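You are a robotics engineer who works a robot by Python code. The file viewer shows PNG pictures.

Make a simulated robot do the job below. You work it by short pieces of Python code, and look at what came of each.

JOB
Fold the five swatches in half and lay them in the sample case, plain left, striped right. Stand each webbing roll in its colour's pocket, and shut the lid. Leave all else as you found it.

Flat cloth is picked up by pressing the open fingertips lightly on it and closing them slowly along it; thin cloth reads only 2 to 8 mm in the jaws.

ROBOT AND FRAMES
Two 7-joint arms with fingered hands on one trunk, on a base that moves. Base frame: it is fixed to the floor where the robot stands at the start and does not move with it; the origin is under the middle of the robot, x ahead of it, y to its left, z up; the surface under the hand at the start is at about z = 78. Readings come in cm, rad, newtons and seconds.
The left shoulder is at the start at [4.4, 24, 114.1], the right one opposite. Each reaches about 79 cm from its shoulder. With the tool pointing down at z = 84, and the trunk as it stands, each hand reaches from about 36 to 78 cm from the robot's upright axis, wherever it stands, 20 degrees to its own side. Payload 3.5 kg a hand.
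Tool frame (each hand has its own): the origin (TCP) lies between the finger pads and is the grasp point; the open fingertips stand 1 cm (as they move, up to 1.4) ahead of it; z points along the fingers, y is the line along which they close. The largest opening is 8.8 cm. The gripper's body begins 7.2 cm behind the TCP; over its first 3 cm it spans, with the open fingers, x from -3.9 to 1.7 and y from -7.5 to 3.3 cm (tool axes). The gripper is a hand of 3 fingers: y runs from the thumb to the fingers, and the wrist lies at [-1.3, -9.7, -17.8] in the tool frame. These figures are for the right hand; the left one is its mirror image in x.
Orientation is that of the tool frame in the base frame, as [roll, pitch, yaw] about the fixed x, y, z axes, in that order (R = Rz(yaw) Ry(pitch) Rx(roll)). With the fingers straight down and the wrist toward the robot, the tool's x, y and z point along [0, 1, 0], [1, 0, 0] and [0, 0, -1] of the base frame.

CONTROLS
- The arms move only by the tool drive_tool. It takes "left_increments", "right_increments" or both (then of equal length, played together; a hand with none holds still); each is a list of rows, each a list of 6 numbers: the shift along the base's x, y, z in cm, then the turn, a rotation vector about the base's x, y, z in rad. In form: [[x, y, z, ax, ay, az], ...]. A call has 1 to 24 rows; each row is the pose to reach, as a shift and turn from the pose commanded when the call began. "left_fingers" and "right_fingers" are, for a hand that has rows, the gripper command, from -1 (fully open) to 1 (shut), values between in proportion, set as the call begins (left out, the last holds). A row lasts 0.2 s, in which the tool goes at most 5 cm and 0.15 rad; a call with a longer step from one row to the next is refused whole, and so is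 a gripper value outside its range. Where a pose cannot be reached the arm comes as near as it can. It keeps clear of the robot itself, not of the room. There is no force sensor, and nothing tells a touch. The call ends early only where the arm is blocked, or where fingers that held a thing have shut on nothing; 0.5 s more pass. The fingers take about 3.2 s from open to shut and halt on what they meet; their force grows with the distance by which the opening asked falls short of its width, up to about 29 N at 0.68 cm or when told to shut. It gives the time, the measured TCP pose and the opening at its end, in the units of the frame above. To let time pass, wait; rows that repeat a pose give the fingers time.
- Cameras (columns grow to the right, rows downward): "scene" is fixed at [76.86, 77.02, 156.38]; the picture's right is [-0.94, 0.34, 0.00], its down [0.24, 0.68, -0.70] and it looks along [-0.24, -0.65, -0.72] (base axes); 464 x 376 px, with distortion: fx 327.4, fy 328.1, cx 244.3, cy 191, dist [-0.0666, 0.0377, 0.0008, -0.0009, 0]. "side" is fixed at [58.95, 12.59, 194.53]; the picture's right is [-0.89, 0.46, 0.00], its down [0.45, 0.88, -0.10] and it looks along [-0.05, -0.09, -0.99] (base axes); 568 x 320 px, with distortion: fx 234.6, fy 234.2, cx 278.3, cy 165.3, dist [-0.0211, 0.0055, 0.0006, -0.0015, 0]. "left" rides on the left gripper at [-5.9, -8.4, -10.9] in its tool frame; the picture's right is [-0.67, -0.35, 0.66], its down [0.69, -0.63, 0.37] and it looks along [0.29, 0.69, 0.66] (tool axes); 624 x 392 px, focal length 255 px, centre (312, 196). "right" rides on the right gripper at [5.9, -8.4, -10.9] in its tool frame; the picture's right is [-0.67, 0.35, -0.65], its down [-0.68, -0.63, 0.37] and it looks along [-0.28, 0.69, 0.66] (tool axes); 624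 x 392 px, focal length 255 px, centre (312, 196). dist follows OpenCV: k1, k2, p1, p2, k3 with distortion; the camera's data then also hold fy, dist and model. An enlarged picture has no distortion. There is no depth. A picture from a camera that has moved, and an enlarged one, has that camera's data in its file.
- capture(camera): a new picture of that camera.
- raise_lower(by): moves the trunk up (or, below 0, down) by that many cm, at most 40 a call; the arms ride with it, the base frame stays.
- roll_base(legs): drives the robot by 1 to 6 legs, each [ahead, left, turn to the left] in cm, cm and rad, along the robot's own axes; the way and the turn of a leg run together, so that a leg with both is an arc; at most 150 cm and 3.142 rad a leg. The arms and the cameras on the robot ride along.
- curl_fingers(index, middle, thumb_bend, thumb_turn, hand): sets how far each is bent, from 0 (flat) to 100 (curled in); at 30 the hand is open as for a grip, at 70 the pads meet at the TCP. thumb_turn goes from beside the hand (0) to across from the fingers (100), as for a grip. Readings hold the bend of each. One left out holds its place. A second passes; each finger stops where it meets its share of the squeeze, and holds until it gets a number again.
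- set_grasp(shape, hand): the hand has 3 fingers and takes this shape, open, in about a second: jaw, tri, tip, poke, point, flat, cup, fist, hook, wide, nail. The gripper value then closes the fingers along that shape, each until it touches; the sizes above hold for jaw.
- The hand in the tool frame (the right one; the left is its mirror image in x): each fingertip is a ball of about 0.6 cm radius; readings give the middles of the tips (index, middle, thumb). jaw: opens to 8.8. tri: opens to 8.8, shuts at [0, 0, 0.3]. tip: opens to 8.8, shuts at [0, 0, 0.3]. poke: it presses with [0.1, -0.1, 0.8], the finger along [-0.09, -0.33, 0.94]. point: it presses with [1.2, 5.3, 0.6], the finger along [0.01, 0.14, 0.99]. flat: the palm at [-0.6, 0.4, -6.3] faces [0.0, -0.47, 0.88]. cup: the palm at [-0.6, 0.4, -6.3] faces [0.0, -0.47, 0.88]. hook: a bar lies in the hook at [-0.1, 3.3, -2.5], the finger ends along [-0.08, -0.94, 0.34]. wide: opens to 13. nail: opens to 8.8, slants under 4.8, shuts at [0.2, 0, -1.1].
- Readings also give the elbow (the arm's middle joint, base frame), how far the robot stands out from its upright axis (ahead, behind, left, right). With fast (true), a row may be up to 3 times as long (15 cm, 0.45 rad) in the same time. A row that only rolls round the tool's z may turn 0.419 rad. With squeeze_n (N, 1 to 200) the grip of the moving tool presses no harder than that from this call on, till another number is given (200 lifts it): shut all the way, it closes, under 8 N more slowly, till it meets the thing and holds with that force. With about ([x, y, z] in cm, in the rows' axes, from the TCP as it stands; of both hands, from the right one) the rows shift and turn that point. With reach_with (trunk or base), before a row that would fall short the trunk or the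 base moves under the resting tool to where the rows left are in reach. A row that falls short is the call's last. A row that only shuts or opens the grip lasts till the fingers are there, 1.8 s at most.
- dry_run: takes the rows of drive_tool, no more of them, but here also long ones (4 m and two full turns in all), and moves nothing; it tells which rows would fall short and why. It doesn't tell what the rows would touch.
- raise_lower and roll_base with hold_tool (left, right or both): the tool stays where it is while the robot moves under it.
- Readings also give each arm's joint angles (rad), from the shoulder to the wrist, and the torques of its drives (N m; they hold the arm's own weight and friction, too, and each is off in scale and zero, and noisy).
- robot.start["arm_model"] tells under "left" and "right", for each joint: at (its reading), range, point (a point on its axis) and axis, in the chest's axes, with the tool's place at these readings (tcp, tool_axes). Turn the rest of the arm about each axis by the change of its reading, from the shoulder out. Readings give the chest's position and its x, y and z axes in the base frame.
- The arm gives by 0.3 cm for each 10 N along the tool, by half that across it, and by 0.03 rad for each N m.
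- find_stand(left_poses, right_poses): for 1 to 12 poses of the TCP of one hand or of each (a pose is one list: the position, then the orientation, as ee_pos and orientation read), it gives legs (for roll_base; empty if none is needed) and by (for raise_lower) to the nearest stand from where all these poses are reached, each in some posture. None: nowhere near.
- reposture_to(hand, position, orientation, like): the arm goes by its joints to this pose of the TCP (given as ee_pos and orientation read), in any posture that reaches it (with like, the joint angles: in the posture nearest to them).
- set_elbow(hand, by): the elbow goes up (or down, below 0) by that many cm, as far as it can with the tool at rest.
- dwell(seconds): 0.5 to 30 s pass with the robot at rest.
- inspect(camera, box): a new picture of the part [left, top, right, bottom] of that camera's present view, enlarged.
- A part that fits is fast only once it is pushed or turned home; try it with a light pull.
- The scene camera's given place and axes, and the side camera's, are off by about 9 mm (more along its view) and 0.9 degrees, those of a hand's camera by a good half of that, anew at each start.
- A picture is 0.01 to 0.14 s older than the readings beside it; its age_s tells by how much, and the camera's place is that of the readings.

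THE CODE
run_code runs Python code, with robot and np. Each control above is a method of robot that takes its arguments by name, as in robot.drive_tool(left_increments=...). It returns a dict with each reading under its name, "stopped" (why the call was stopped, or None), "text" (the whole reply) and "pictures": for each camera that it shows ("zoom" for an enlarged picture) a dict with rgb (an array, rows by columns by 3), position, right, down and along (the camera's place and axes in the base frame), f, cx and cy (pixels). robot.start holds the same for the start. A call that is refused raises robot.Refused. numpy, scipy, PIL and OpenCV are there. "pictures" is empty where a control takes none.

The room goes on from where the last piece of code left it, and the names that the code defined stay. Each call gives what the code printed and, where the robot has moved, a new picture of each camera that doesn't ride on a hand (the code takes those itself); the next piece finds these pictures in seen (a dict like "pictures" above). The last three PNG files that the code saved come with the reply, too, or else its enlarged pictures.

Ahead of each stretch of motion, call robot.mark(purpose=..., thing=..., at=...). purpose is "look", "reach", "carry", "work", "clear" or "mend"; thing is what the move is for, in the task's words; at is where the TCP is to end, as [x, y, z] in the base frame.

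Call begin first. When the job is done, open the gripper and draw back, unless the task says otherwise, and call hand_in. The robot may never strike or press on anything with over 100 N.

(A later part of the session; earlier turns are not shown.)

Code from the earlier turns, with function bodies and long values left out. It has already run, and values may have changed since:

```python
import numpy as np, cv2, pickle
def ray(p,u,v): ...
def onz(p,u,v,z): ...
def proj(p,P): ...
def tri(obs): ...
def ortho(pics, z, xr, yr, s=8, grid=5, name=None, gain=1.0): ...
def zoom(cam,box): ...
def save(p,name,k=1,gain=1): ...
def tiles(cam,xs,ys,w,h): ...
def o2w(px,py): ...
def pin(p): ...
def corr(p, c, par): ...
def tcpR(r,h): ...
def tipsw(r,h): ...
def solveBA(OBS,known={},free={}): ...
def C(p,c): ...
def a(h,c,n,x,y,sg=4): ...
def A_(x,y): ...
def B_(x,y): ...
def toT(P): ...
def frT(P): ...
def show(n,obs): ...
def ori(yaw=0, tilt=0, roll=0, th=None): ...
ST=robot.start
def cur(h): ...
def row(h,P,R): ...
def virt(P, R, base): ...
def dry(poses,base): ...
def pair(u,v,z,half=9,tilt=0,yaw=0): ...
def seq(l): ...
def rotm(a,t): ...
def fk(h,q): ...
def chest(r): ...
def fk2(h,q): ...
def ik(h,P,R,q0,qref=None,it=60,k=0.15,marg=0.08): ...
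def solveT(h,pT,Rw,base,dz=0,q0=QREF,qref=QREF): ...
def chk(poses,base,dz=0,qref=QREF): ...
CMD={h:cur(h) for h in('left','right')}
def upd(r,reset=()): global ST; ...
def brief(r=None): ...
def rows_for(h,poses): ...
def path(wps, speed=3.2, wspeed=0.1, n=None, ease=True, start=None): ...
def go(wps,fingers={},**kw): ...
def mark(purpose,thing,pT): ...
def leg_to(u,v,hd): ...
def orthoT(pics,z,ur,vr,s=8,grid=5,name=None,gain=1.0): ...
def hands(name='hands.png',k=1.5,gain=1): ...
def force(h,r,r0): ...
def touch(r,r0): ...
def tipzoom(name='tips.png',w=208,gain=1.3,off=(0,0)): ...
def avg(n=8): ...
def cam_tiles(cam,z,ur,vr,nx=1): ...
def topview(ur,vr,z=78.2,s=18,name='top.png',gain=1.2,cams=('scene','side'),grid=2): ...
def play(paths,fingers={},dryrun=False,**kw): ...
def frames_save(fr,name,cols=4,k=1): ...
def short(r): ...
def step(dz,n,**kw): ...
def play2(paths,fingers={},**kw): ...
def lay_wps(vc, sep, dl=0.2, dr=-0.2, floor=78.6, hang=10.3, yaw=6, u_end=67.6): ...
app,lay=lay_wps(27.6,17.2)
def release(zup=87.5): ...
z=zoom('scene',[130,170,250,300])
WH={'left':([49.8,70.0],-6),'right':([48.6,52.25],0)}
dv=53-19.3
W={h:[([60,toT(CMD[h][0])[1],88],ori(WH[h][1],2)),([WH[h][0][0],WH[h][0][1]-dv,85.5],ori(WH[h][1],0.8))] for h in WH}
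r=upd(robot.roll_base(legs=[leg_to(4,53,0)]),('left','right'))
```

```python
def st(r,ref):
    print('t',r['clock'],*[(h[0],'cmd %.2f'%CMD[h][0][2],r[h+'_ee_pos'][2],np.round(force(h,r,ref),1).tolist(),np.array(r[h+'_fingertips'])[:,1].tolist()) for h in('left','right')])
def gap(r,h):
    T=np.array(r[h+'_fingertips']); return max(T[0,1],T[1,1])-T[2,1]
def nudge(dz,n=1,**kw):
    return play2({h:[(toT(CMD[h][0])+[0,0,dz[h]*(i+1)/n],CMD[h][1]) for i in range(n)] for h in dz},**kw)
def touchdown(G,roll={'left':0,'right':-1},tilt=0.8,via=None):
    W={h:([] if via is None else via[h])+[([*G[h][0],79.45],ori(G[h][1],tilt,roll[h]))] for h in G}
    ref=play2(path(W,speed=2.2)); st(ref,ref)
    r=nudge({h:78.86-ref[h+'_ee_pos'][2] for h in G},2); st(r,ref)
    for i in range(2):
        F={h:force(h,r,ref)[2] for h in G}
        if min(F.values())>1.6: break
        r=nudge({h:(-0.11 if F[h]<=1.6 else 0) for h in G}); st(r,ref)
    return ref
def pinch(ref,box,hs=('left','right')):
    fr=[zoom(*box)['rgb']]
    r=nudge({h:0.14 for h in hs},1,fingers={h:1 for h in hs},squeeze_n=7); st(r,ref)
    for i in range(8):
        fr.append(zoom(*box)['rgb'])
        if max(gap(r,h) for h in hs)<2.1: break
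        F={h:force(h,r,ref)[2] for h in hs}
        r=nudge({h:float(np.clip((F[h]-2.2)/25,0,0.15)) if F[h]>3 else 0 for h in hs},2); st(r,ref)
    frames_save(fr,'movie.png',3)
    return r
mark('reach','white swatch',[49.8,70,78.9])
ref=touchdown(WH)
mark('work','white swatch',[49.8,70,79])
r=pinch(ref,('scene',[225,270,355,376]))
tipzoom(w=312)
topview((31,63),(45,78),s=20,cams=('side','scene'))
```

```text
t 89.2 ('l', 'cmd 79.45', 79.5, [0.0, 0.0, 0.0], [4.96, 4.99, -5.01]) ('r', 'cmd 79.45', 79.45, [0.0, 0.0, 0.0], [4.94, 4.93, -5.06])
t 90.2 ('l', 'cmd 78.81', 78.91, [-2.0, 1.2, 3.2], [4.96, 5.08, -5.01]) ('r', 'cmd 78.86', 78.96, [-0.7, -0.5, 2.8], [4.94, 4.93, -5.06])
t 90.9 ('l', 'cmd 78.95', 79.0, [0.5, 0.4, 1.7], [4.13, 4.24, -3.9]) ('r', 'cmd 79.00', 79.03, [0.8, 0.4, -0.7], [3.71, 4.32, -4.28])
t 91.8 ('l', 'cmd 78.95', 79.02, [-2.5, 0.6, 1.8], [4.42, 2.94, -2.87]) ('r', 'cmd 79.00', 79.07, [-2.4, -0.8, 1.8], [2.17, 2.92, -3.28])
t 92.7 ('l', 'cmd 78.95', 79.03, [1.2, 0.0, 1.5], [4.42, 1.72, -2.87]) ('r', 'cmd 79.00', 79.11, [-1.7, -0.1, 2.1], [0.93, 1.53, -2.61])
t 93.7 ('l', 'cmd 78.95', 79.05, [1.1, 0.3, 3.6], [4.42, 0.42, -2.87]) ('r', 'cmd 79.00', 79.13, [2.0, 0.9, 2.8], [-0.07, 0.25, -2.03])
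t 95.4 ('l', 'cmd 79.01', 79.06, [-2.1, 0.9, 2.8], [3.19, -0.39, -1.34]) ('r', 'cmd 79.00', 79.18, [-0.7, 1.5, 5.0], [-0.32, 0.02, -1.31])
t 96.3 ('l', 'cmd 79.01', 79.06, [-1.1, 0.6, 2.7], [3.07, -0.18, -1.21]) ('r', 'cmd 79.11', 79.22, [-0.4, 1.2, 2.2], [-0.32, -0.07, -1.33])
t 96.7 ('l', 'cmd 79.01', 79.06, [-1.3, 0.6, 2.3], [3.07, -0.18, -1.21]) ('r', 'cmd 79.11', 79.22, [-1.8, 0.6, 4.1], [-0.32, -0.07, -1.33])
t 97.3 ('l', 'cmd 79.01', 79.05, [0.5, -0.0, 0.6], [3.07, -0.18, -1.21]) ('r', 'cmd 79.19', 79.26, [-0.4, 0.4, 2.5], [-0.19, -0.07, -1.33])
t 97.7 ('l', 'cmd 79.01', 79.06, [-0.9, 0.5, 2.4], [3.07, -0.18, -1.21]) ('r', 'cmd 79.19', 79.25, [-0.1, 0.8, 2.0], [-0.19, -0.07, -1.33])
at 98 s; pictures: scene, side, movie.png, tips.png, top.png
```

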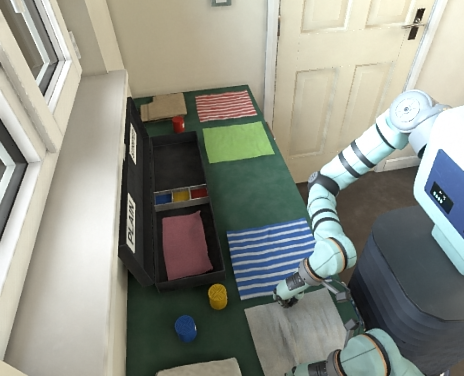

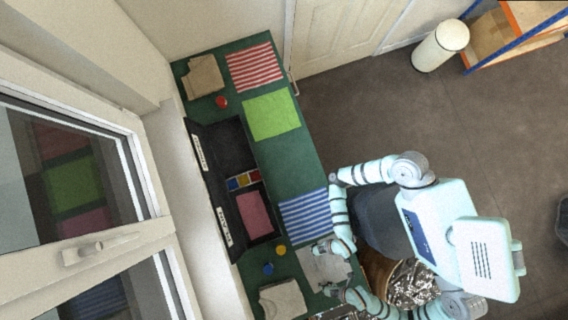

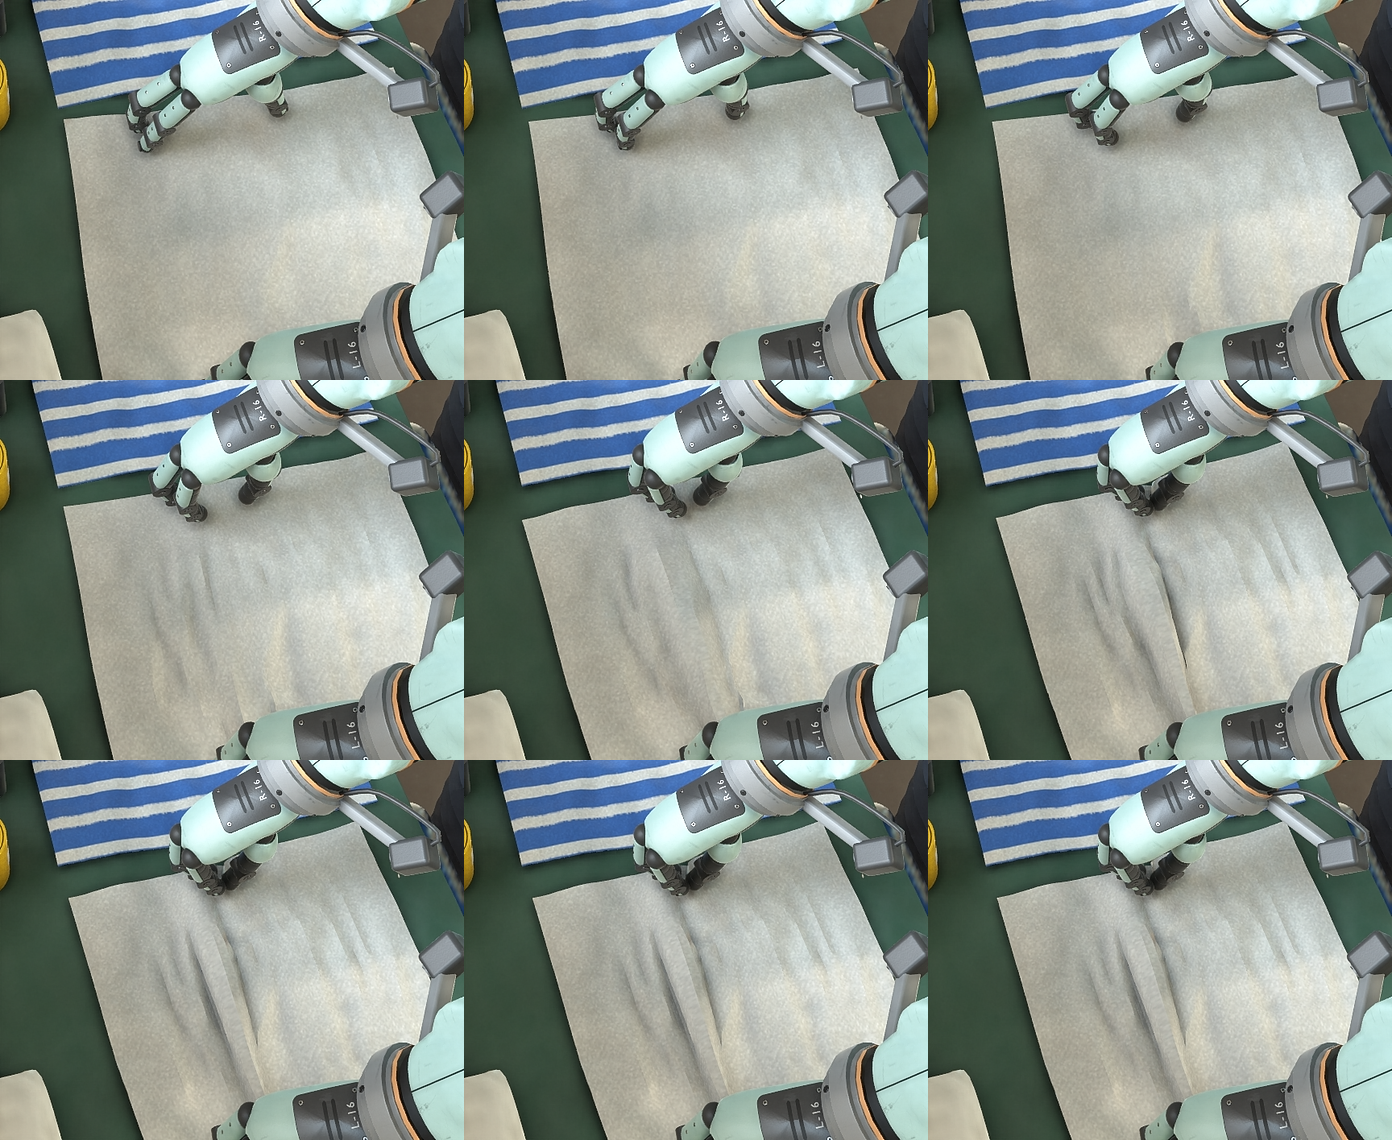

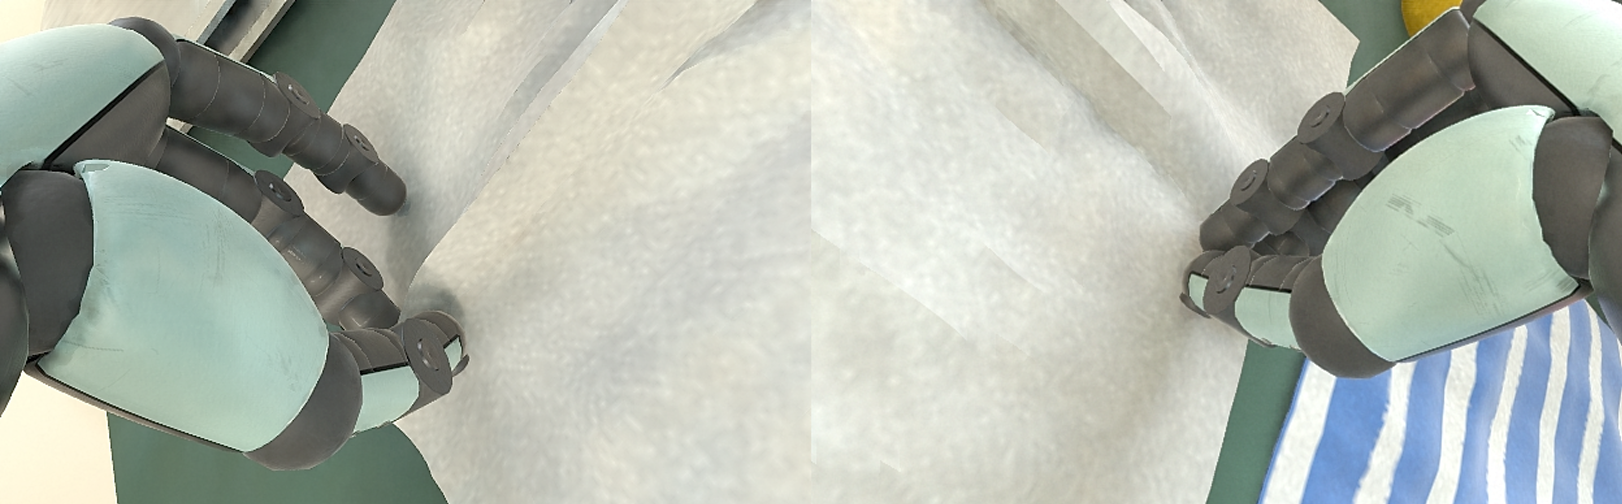

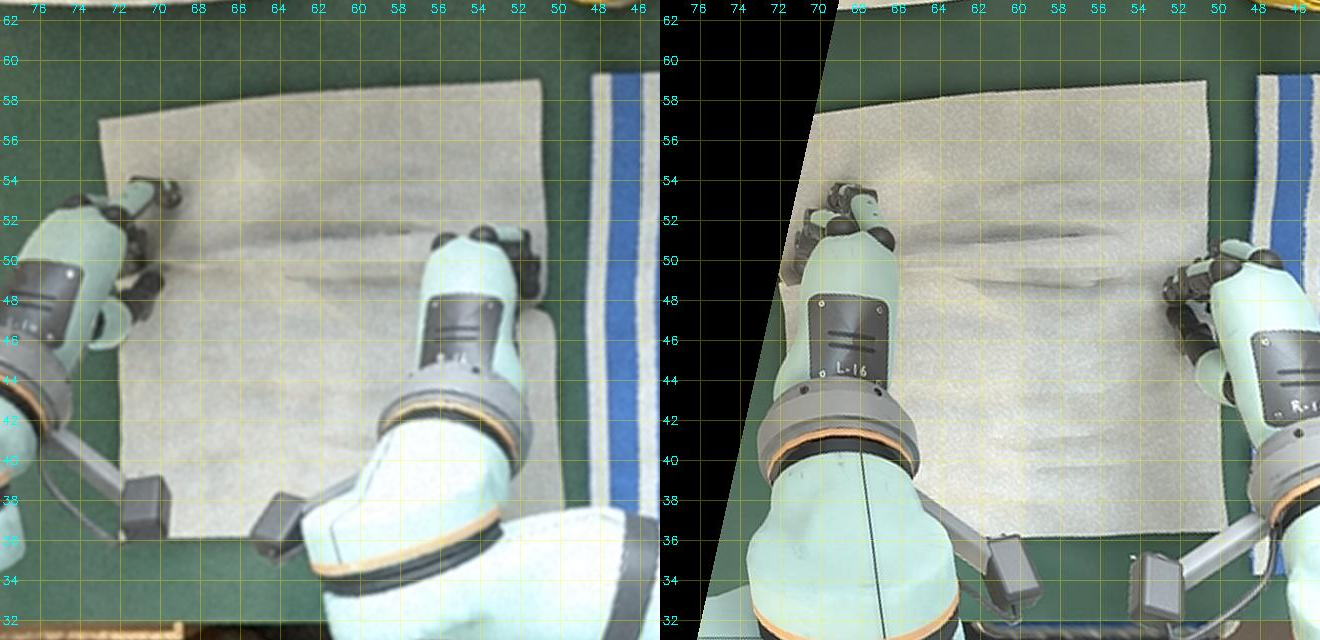

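```python
mark('mend','white swatch',[45.3,69.8,80])
rows={}
for h,back,ue in(('left',1.2,45.2),('right',0.0,46.7)):
    p=toT(CMD[h][0]); y=WH[h][1]; R6=ori(y,6,0)
    l=[([p[0],p[1],79.0],R6)]
    l+=[([p[0]-back*(i+1)/9,p[1],78.97+0.11*min(1,(i+1)/7)],R6) for i in range(9)]
    ye=3+(-3 if h=='left' else 3); ve=70.0 if h=='left' else 52.5
    l+=[([p[0]-back,p[1],79.9],ori(y,4,0)),([(p[0]-back+ue)/2,(p[1]+ve)/2,80.3],ori((y+ye)/2,2,0)),([ue,ve,80.0],ori(ye,0.8,0))]
    rows[h]=l
r=play2(rows,{'left':-0.3,'right':-0.3}); st(r,ref); brief()
tipzoom(w=312)
topview((31,63),(45,78),s=20,cams=('side','scene'))
```

```text
t 100.8 ('l', 'cmd 80.00', 80.02, [0.1, 0.6, 1.2], [3.53, 3.52, -3.63]) ('r', 'cmd 80.00', 80.06, [-1.9, -1.0, 1.7], [3.45, 3.49, -3.48])
t 100.8 stopped None base [10.57, 51.46, -0.128] T [ 4.128 52.372] chest z 114.09
  l T [45.276 69.912 80.02 ] dev [ 0.076 -0.088  0.02 ] rdev [-0.002 -0.002  0.   ] w 5.67 elb [17. 92. 89.]
    q [0.293, 0.614, -0.524, 2.274, 0.735, -1.871, 1.429] tips [[-0.57, 3.53, 0.3], [0.84, 3.52, 0.24], [0.01, -3.63, 0.2]]
  r T [46.703 52.384 80.06 ] dev [ 0.003 -0.116  0.06 ] rdev [0.004 0.001 0.   ] w 5.79 elb [29. 23. 90.]
    q [0.745, 0.34, -0.972, 1.967, 0.77, -2.025, 1.796] tips [[0.51, 3.45, 0.3], [-0.97, 3.49, 0.3], [0.03, -3.48, 0.29]]
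at 101 s; pictures: scene, side, tips.png, top.png
```

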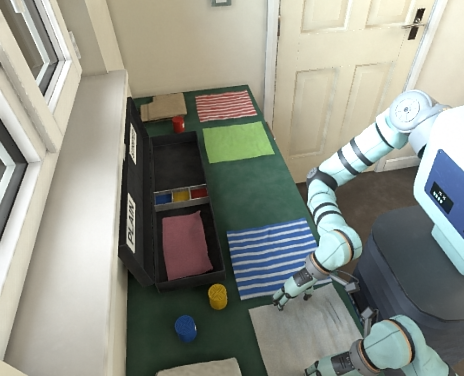

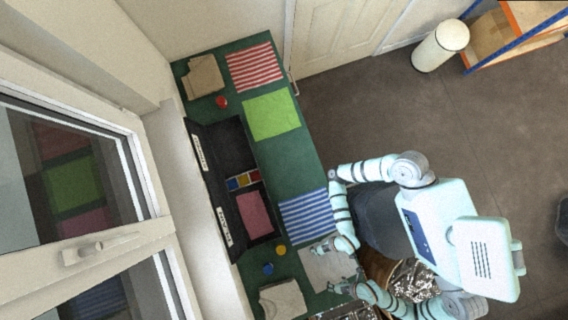

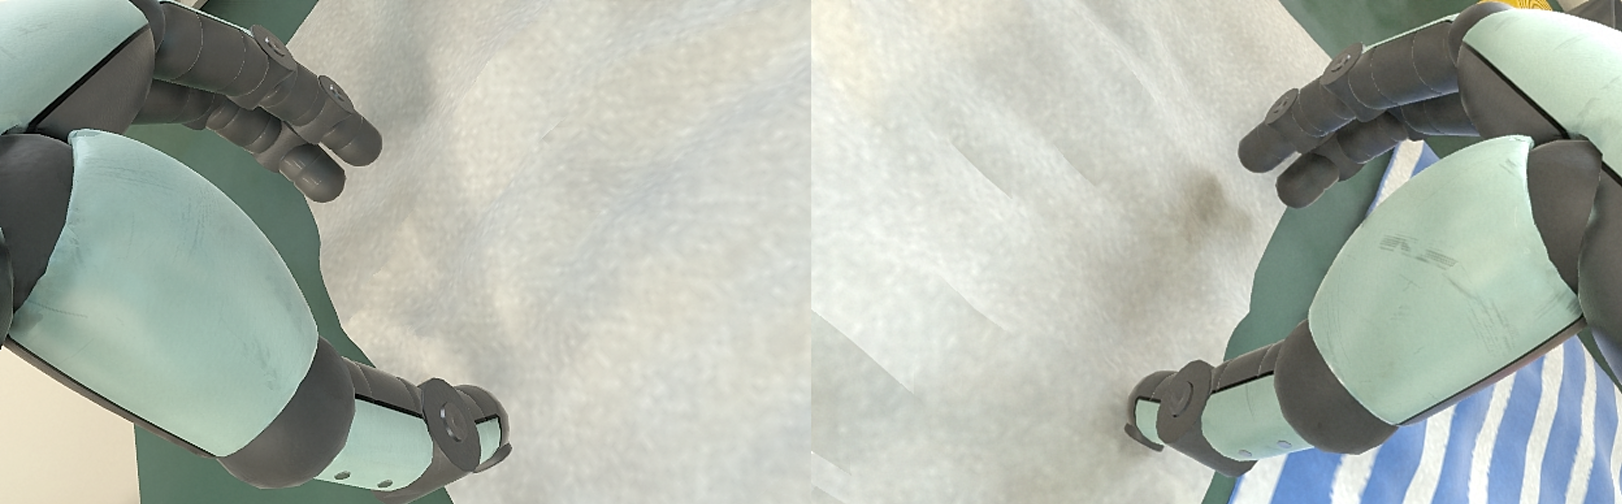

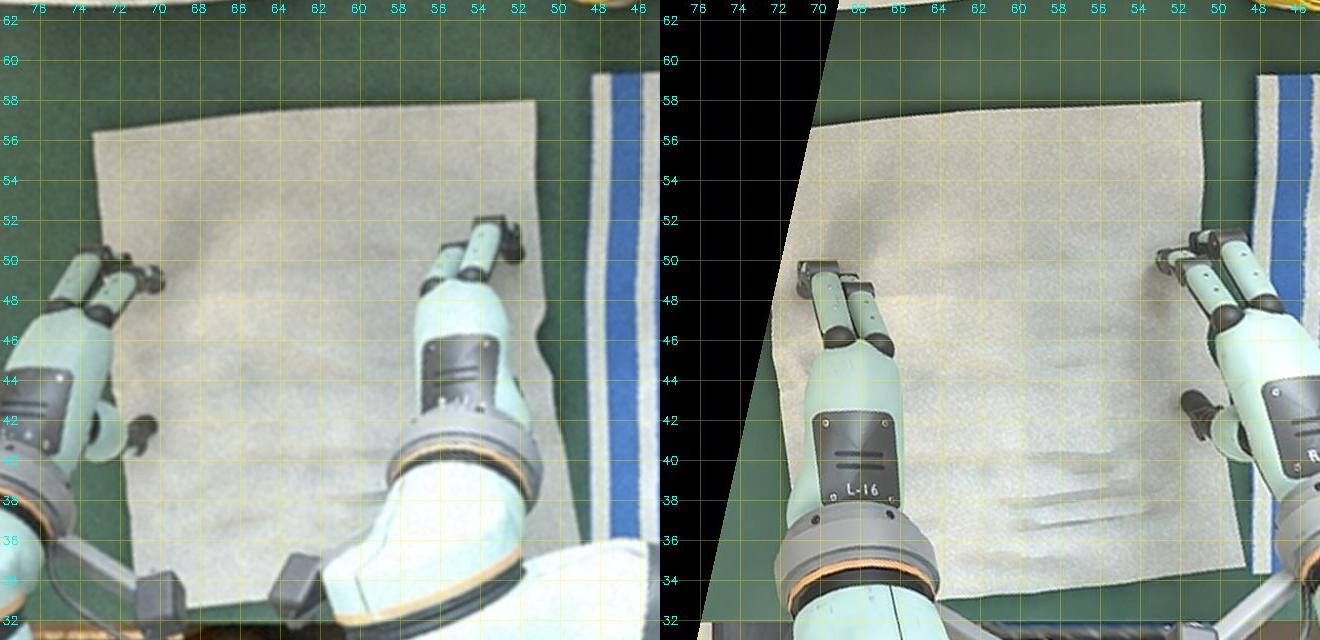

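```python
mark('work','white swatch',[44.8,69.9,78.9])
G={'left':([44.8,69.9],2),'right':([46.1,52.6],6)}
W={h:[([*G[h][0],79.5],ori(G[h][1],0.5,0)),([*G[h][0],78.7],ori(G[h][1],0.5,0))] for h in G}
ref=ST
r=play2(path(W,n=4),squeeze_n=200); st(r,ref)
box=('scene',[225,270,355,376]); fr=[zoom(*box)['rgb']]
r=upd(robot.curl_fingers(index=59,middle=59,thumb_bend=59,hand='right')); st(r,ref); print(r['right_bend'],r['stopped']); fr.append(zoom(*box)['rgb'])
r=upd(robot.curl_fingers(index=59,middle=59,thumb_bend=59,hand='left')); st(r,ref); print(r['left_bend'],r['stopped']); fr.append(zoom(*box)['rgb'])
frames_save(fr,'movie.png',3)
tipzoom(w=312)
topview((31,63),(45,78),s=20,cams=('side','scene'))
```

```text
t 102.1 ('l', 'cmd 78.70', 78.96, [0.7, -0.2, 4.7], [3.53, 3.52, -3.46]) ('r', 'cmd 78.70', 79.04, [2.0, 1.2, 6.9], [3.45, 3.49, -3.48])
t 103.4 ('l', 'cmd 78.70', 79.0, [-2.9, -0.3, 7.0], [2.66, 3.2, -3.31]) ('r', 'cmd 78.70', 79.1, [-3.2, -0.4, 9.2], [1.84, 1.91, -2.29])
[58.0, 58.0, 56.0, 100.0] None
t 104.3 ('l', 'cmd 78.70', 79.07, [-0.7, 0.3, 9.4], [1.85, 2.2, -2.41]) ('r', 'cmd 78.70', 79.1, [-1.6, 1.2, 7.9], [1.84, 1.83, -2.29])
[59.0, 55.0, 56.0, 100.0] None
at 104 s; pictures: scene, side, movie.png, tips.png, top.png
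```

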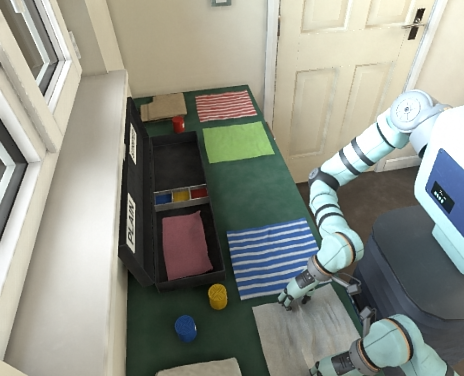

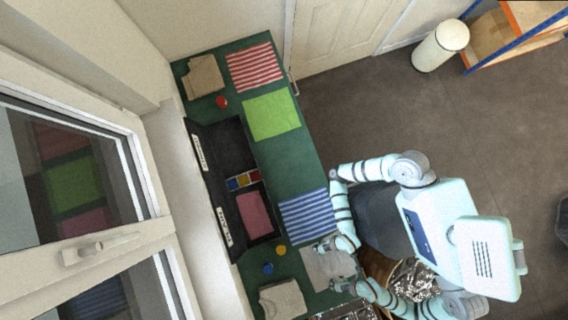

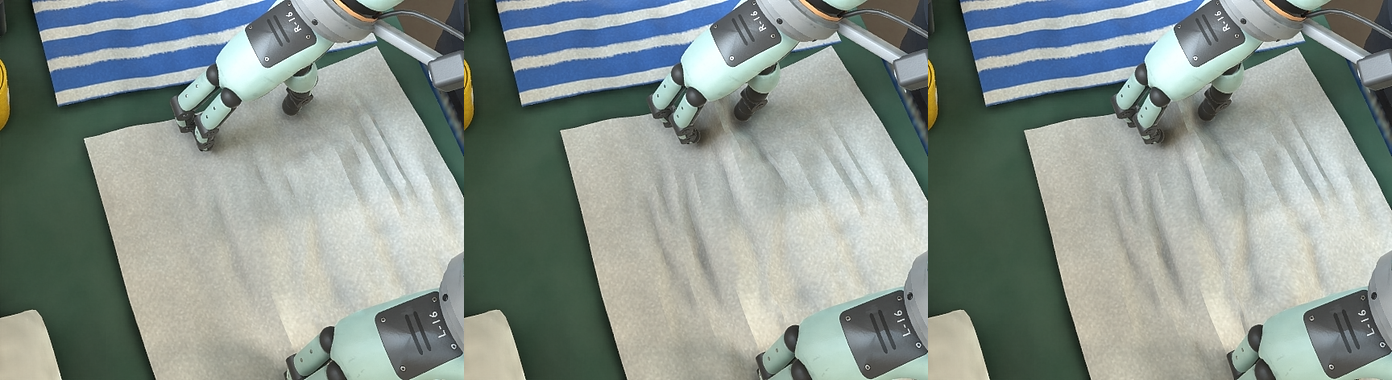

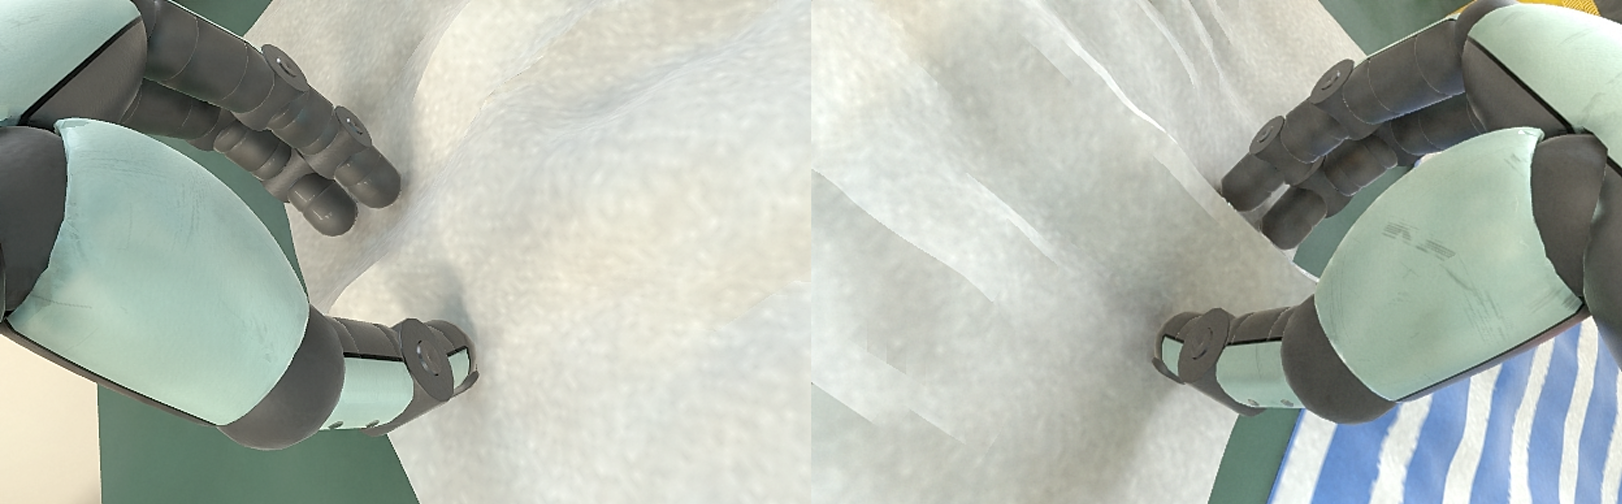

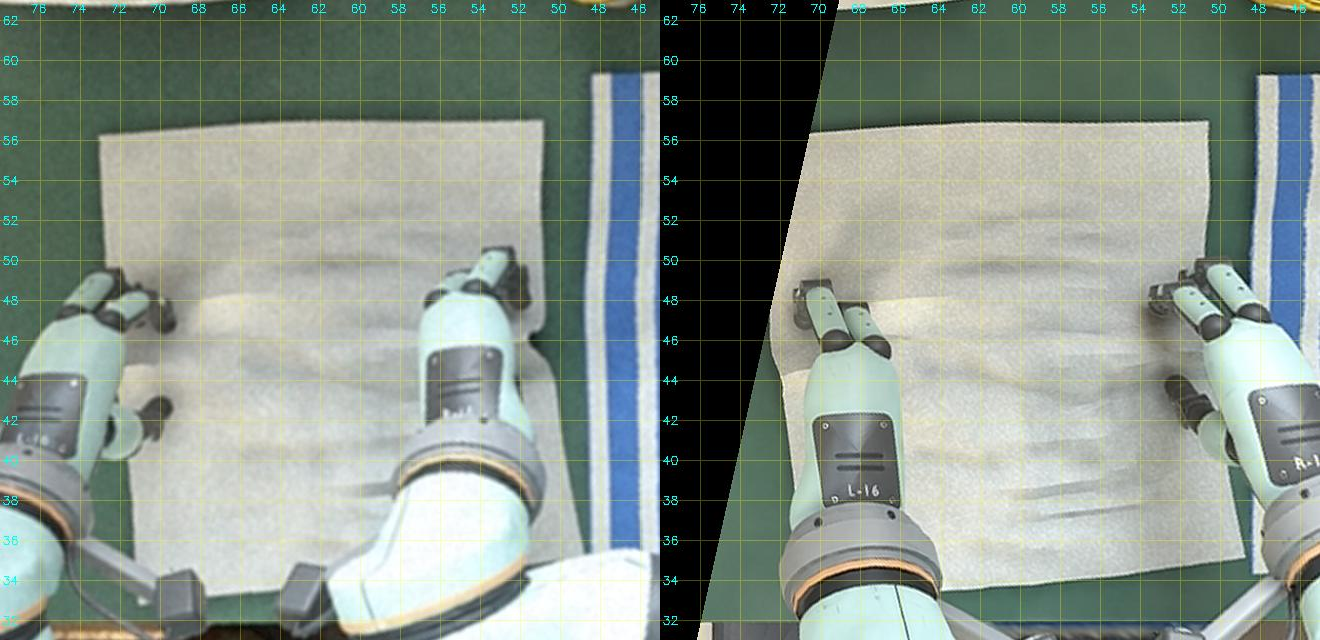

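```python
fr=[]
r=upd(robot.curl_fingers(index=66,middle=66,thumb_bend=68,hand='right')); st(r,ref); print(r['right_bend'],r['stopped']); fr.append(zoom(*box)['rgb'])
r=upd(robot.curl_fingers(index=66,middle=66,thumb_bend=68,hand='left')); st(r,ref); print(r['left_bend'],r['stopped']); fr.append(zoom(*box)['rgb'])
print(r['left_fingertips'],r['right_fingertips'])
frames_save(fr,'movie.png',2,1.5)
tipzoom(w=156)
topview((31,63),(45,78),s=20,cams=('side','scene'))
```

```text
t 105.2 ('l', 'cmd 78.70', 79.06, [-0.4, -0.0, 8.3], [1.85, 2.07, -2.41]) ('r', 'cmd 78.70', 79.22, [-5.5, -0.0, 11.0], [1.11, 1.11, -2.14])
[66.0, 66.0, 68.0, 100.0] None
t 106.1 ('l', 'cmd 78.70', 79.16, [-6.3, -0.3, 10.9], [1.05, 0.99, -2.03]) ('r', 'cmd 78.70', 79.22, [-5.0, -0.0, 9.4], [1.11, 1.11, -1.95])
[66.0, 66.0, 68.0, 100.0] None
[[-0.58, 1.05, 0.29], [0.99, 0.99, 0.3], [0.03, -2.03, 0.5]] [[0.51, 1.11, 0.46], [-1.04, 1.11, 0.24], [0.03, -1.95, 0.56]]
at 106 s; pictures: scene, side, movie.png, tips.png, top.png
```

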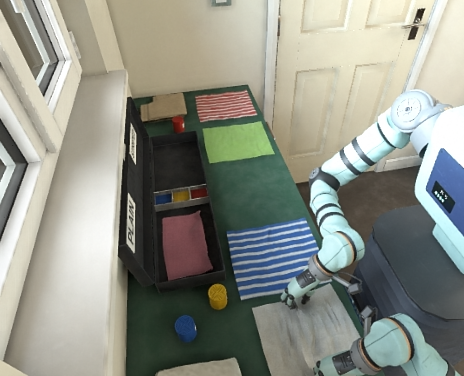

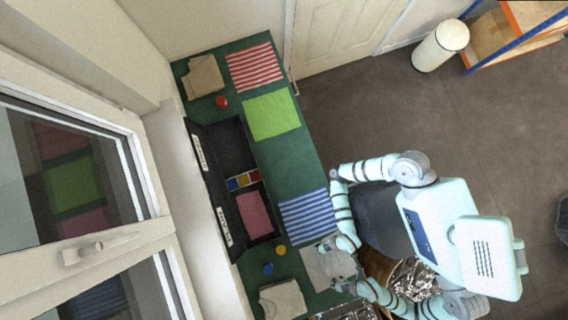

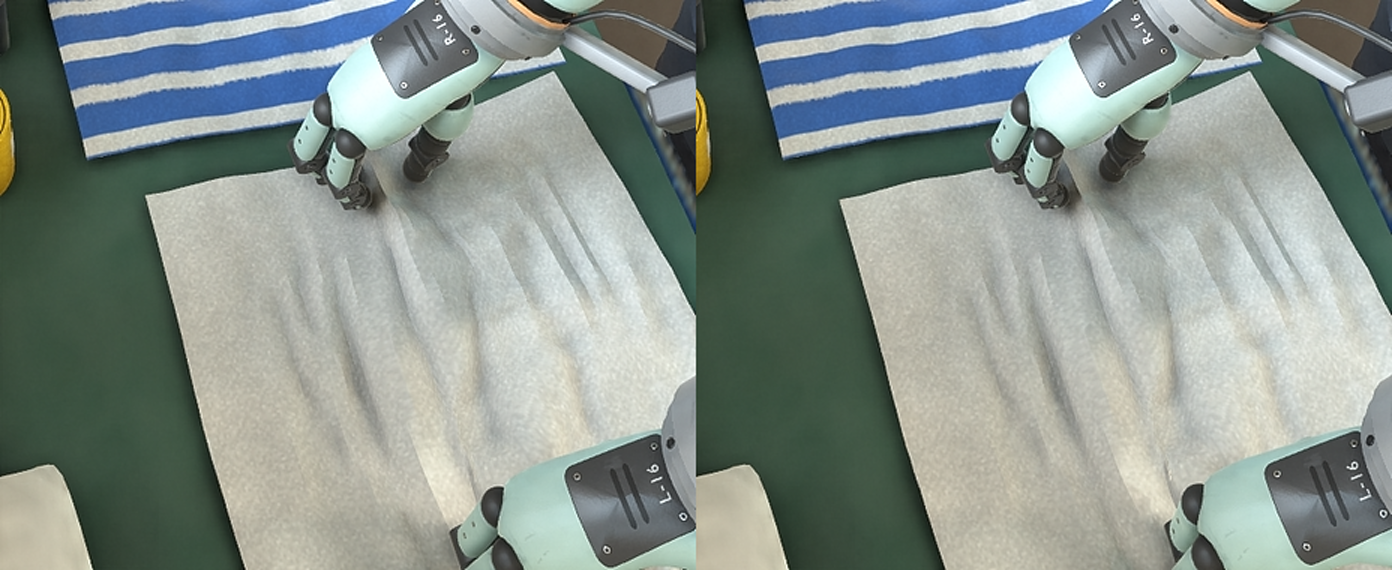

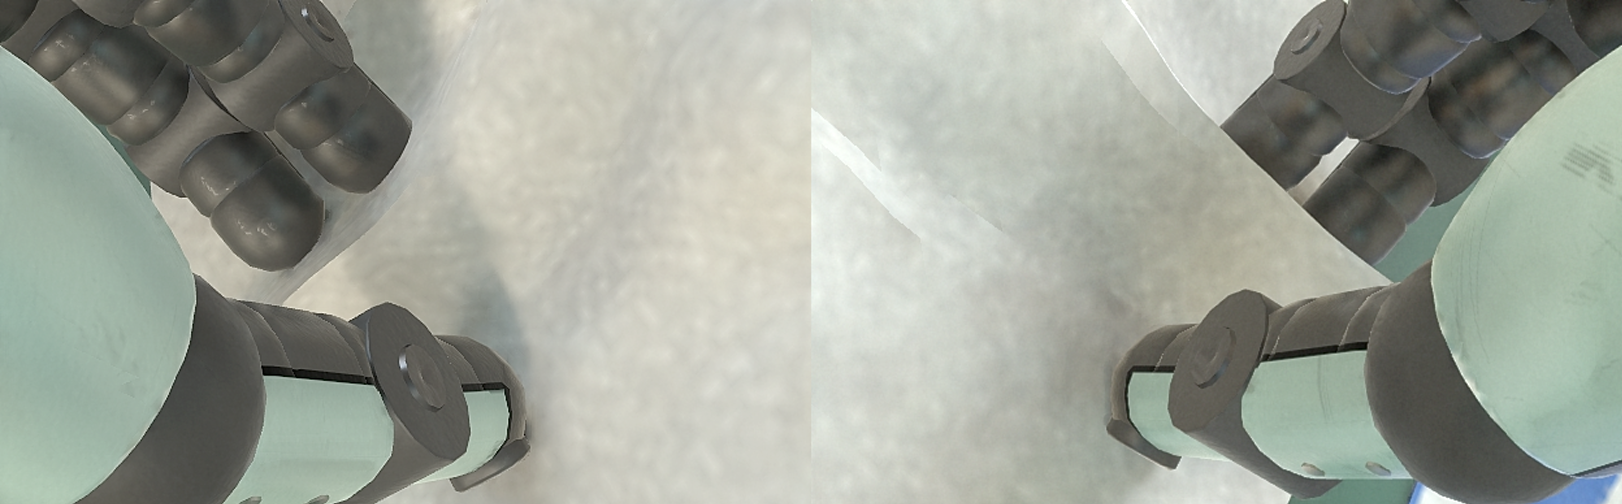

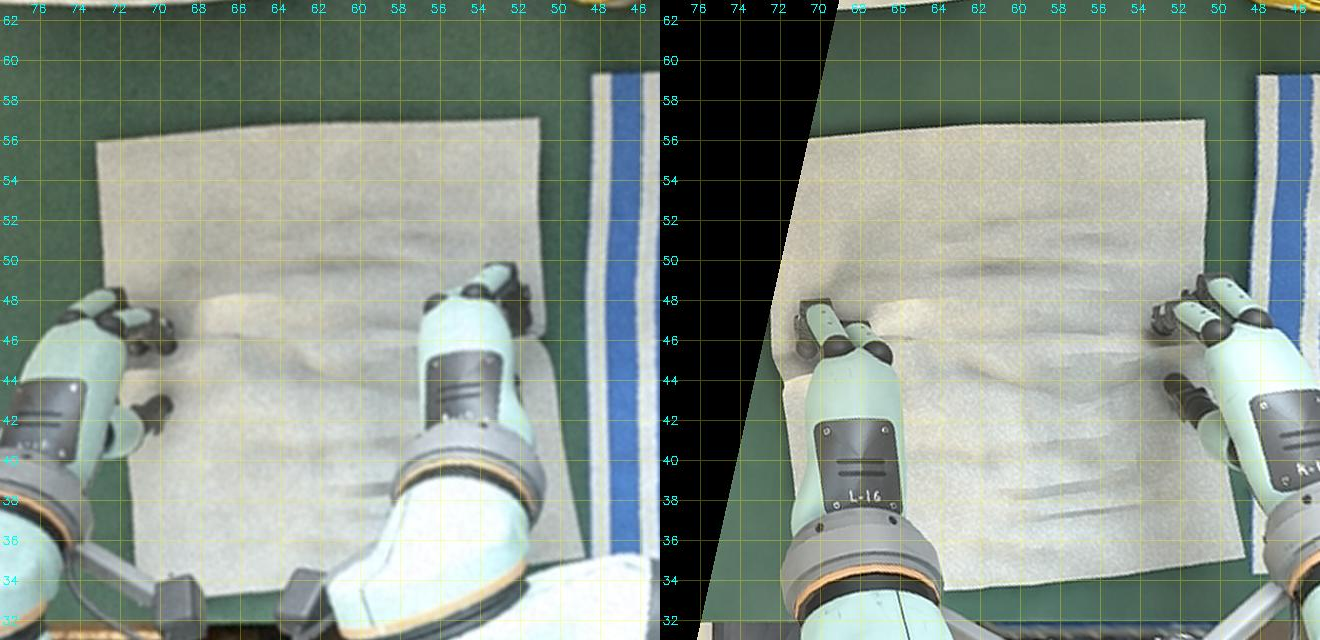

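```python
mark('work','white swatch',[44.8,69.9,79.1])
r=nudge({'left':0.27,'right':0.32},3,squeeze_n=12); st(r,ref)
tipzoom(w=156,name='tips0.png')
r=upd(robot.curl_fingers(index=73,middle=73,thumb_bend=73,hand='right')); st(r,ref); print(r['right_bend'],r['stopped'])
r=upd(robot.curl_fingers(index=73,middle=73,thumb_bend=73,hand='left')); st(r,ref); print(r['left_bend'],r['stopped'])
print(r['left_fingertips'],r['right_fingertips'],r['left_grip_width'],r['right_grip_width'])
tipzoom(w=208)
topview((31,63),(45,78),s=20,cams=('side','scene'))
```

```text
t 107.0 ('l', 'cmd 78.97', 79.15, [-2.8, -0.6, 5.2], [1.05, 0.99, -1.76]) ('r', 'cmd 79.02', 79.2, [-3.4, -0.1, 5.4], [1.11, 1.11, -1.58])
t 108.2 ('l', 'cmd 78.97', 79.11, [-1.4, -0.3, 3.0], [1.05, 0.99, -1.31]) ('r', 'cmd 79.02', 79.11, [1.1, 0.5, 2.4], [0.48, 0.18, -0.82])
[71.0, 73.0, 70.0, 100.0] None
t 109.2 ('l', 'cmd 78.97', 79.04, [1.4, -0.4, 0.1], [0.53, 0.29, -0.7]) ('r', 'cmd 79.02', 79.11, [1.4, 0.7, 2.2], [0.48, 0.18, -0.82])
[71.0, 72.0, 69.0, 100.0] None
[[-0.51, 0.53, 0.2], [0.87, 0.29, 0.04], [-0.24, -0.7, 0.3]] [[0.49, 0.48, 0.19], [-0.93, 0.18, -0.13], [0.29, -0.82, 0.32]] 0.0 0.0
at 109 s; pictures: scene, side, tips0.png, tips.png, top.png
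```

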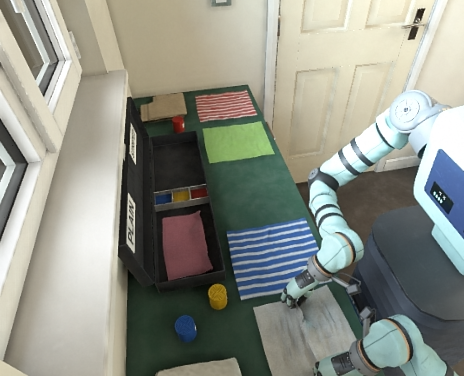

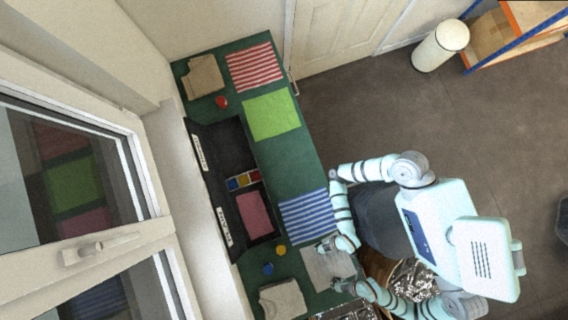

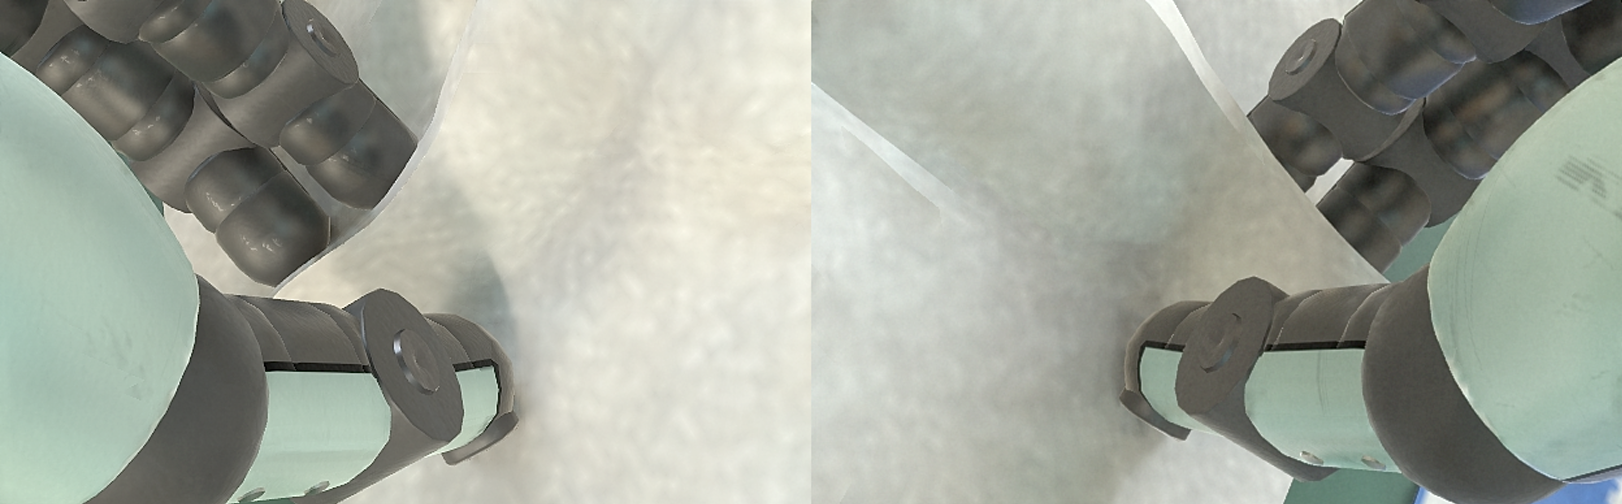

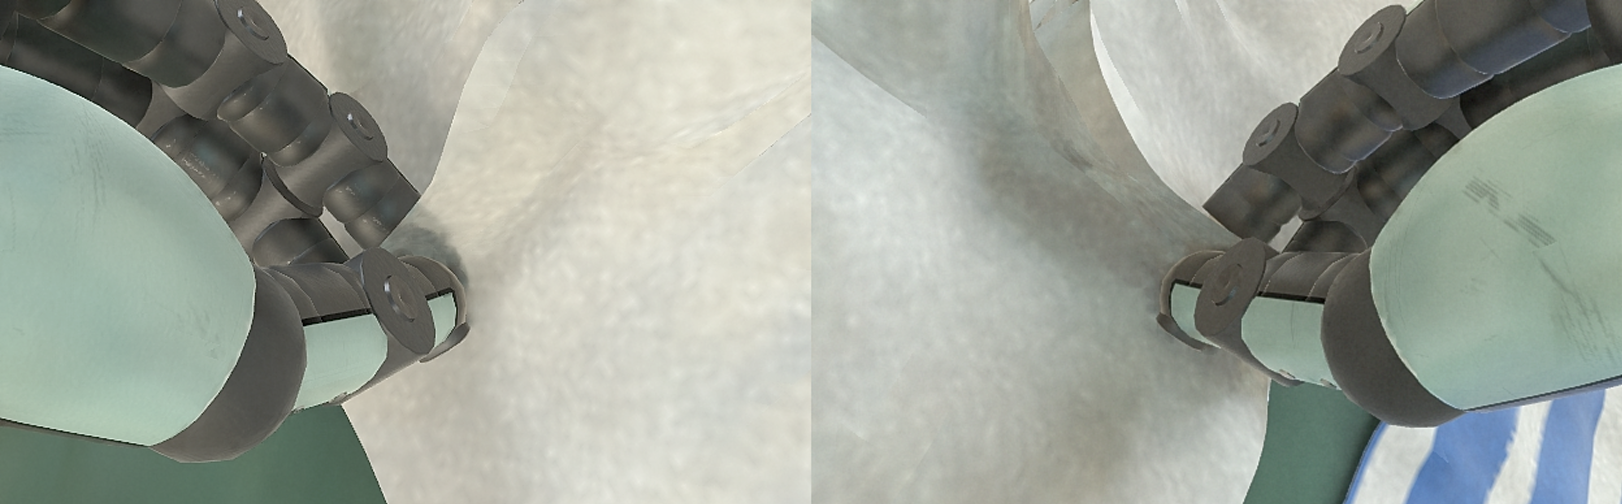

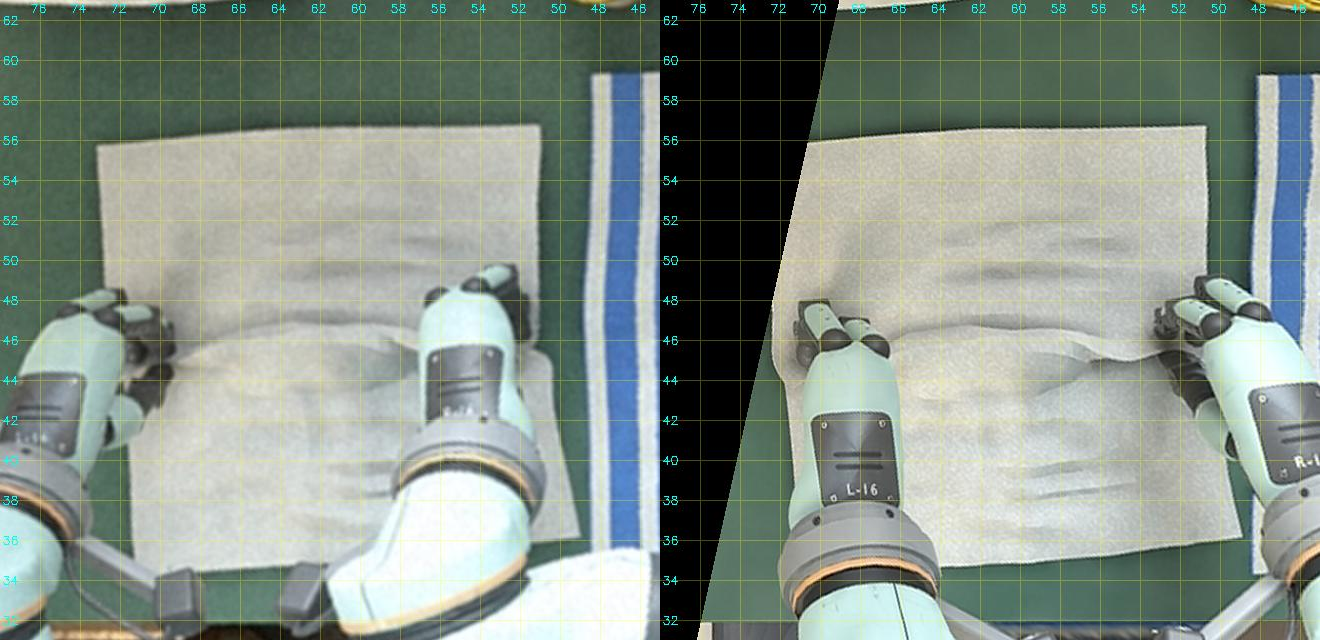

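```python
mark('carry','white swatch',[46,69.9,85])
W={'left':[([45.0,69.9,81],ori(2,0.5)),([45.8,69.8,85],ori(0,1))],'right':[([46.1,52.6,81],ori(6,0.5)),([46.3,52.5,85],ori(6,1))]}
r=play2(path(W,speed=1.4)); st(r,ref)
z=zoom('scene',[205,250,355,376]); save(z,'a.png',2,1.0)
hands();
```

```text
t 111.0 ('l', 'cmd 85.00', 85.0, [-1.7, 0.3, 1.0], [0.53, 0.29, -0.71]) ('r', 'cmd 85.00', 85.0, [0.5, 0.4, 0.5], [0.48, 0.18, -0.82])
at 111 s; pictures: scene, side, a.png, hands.png
```

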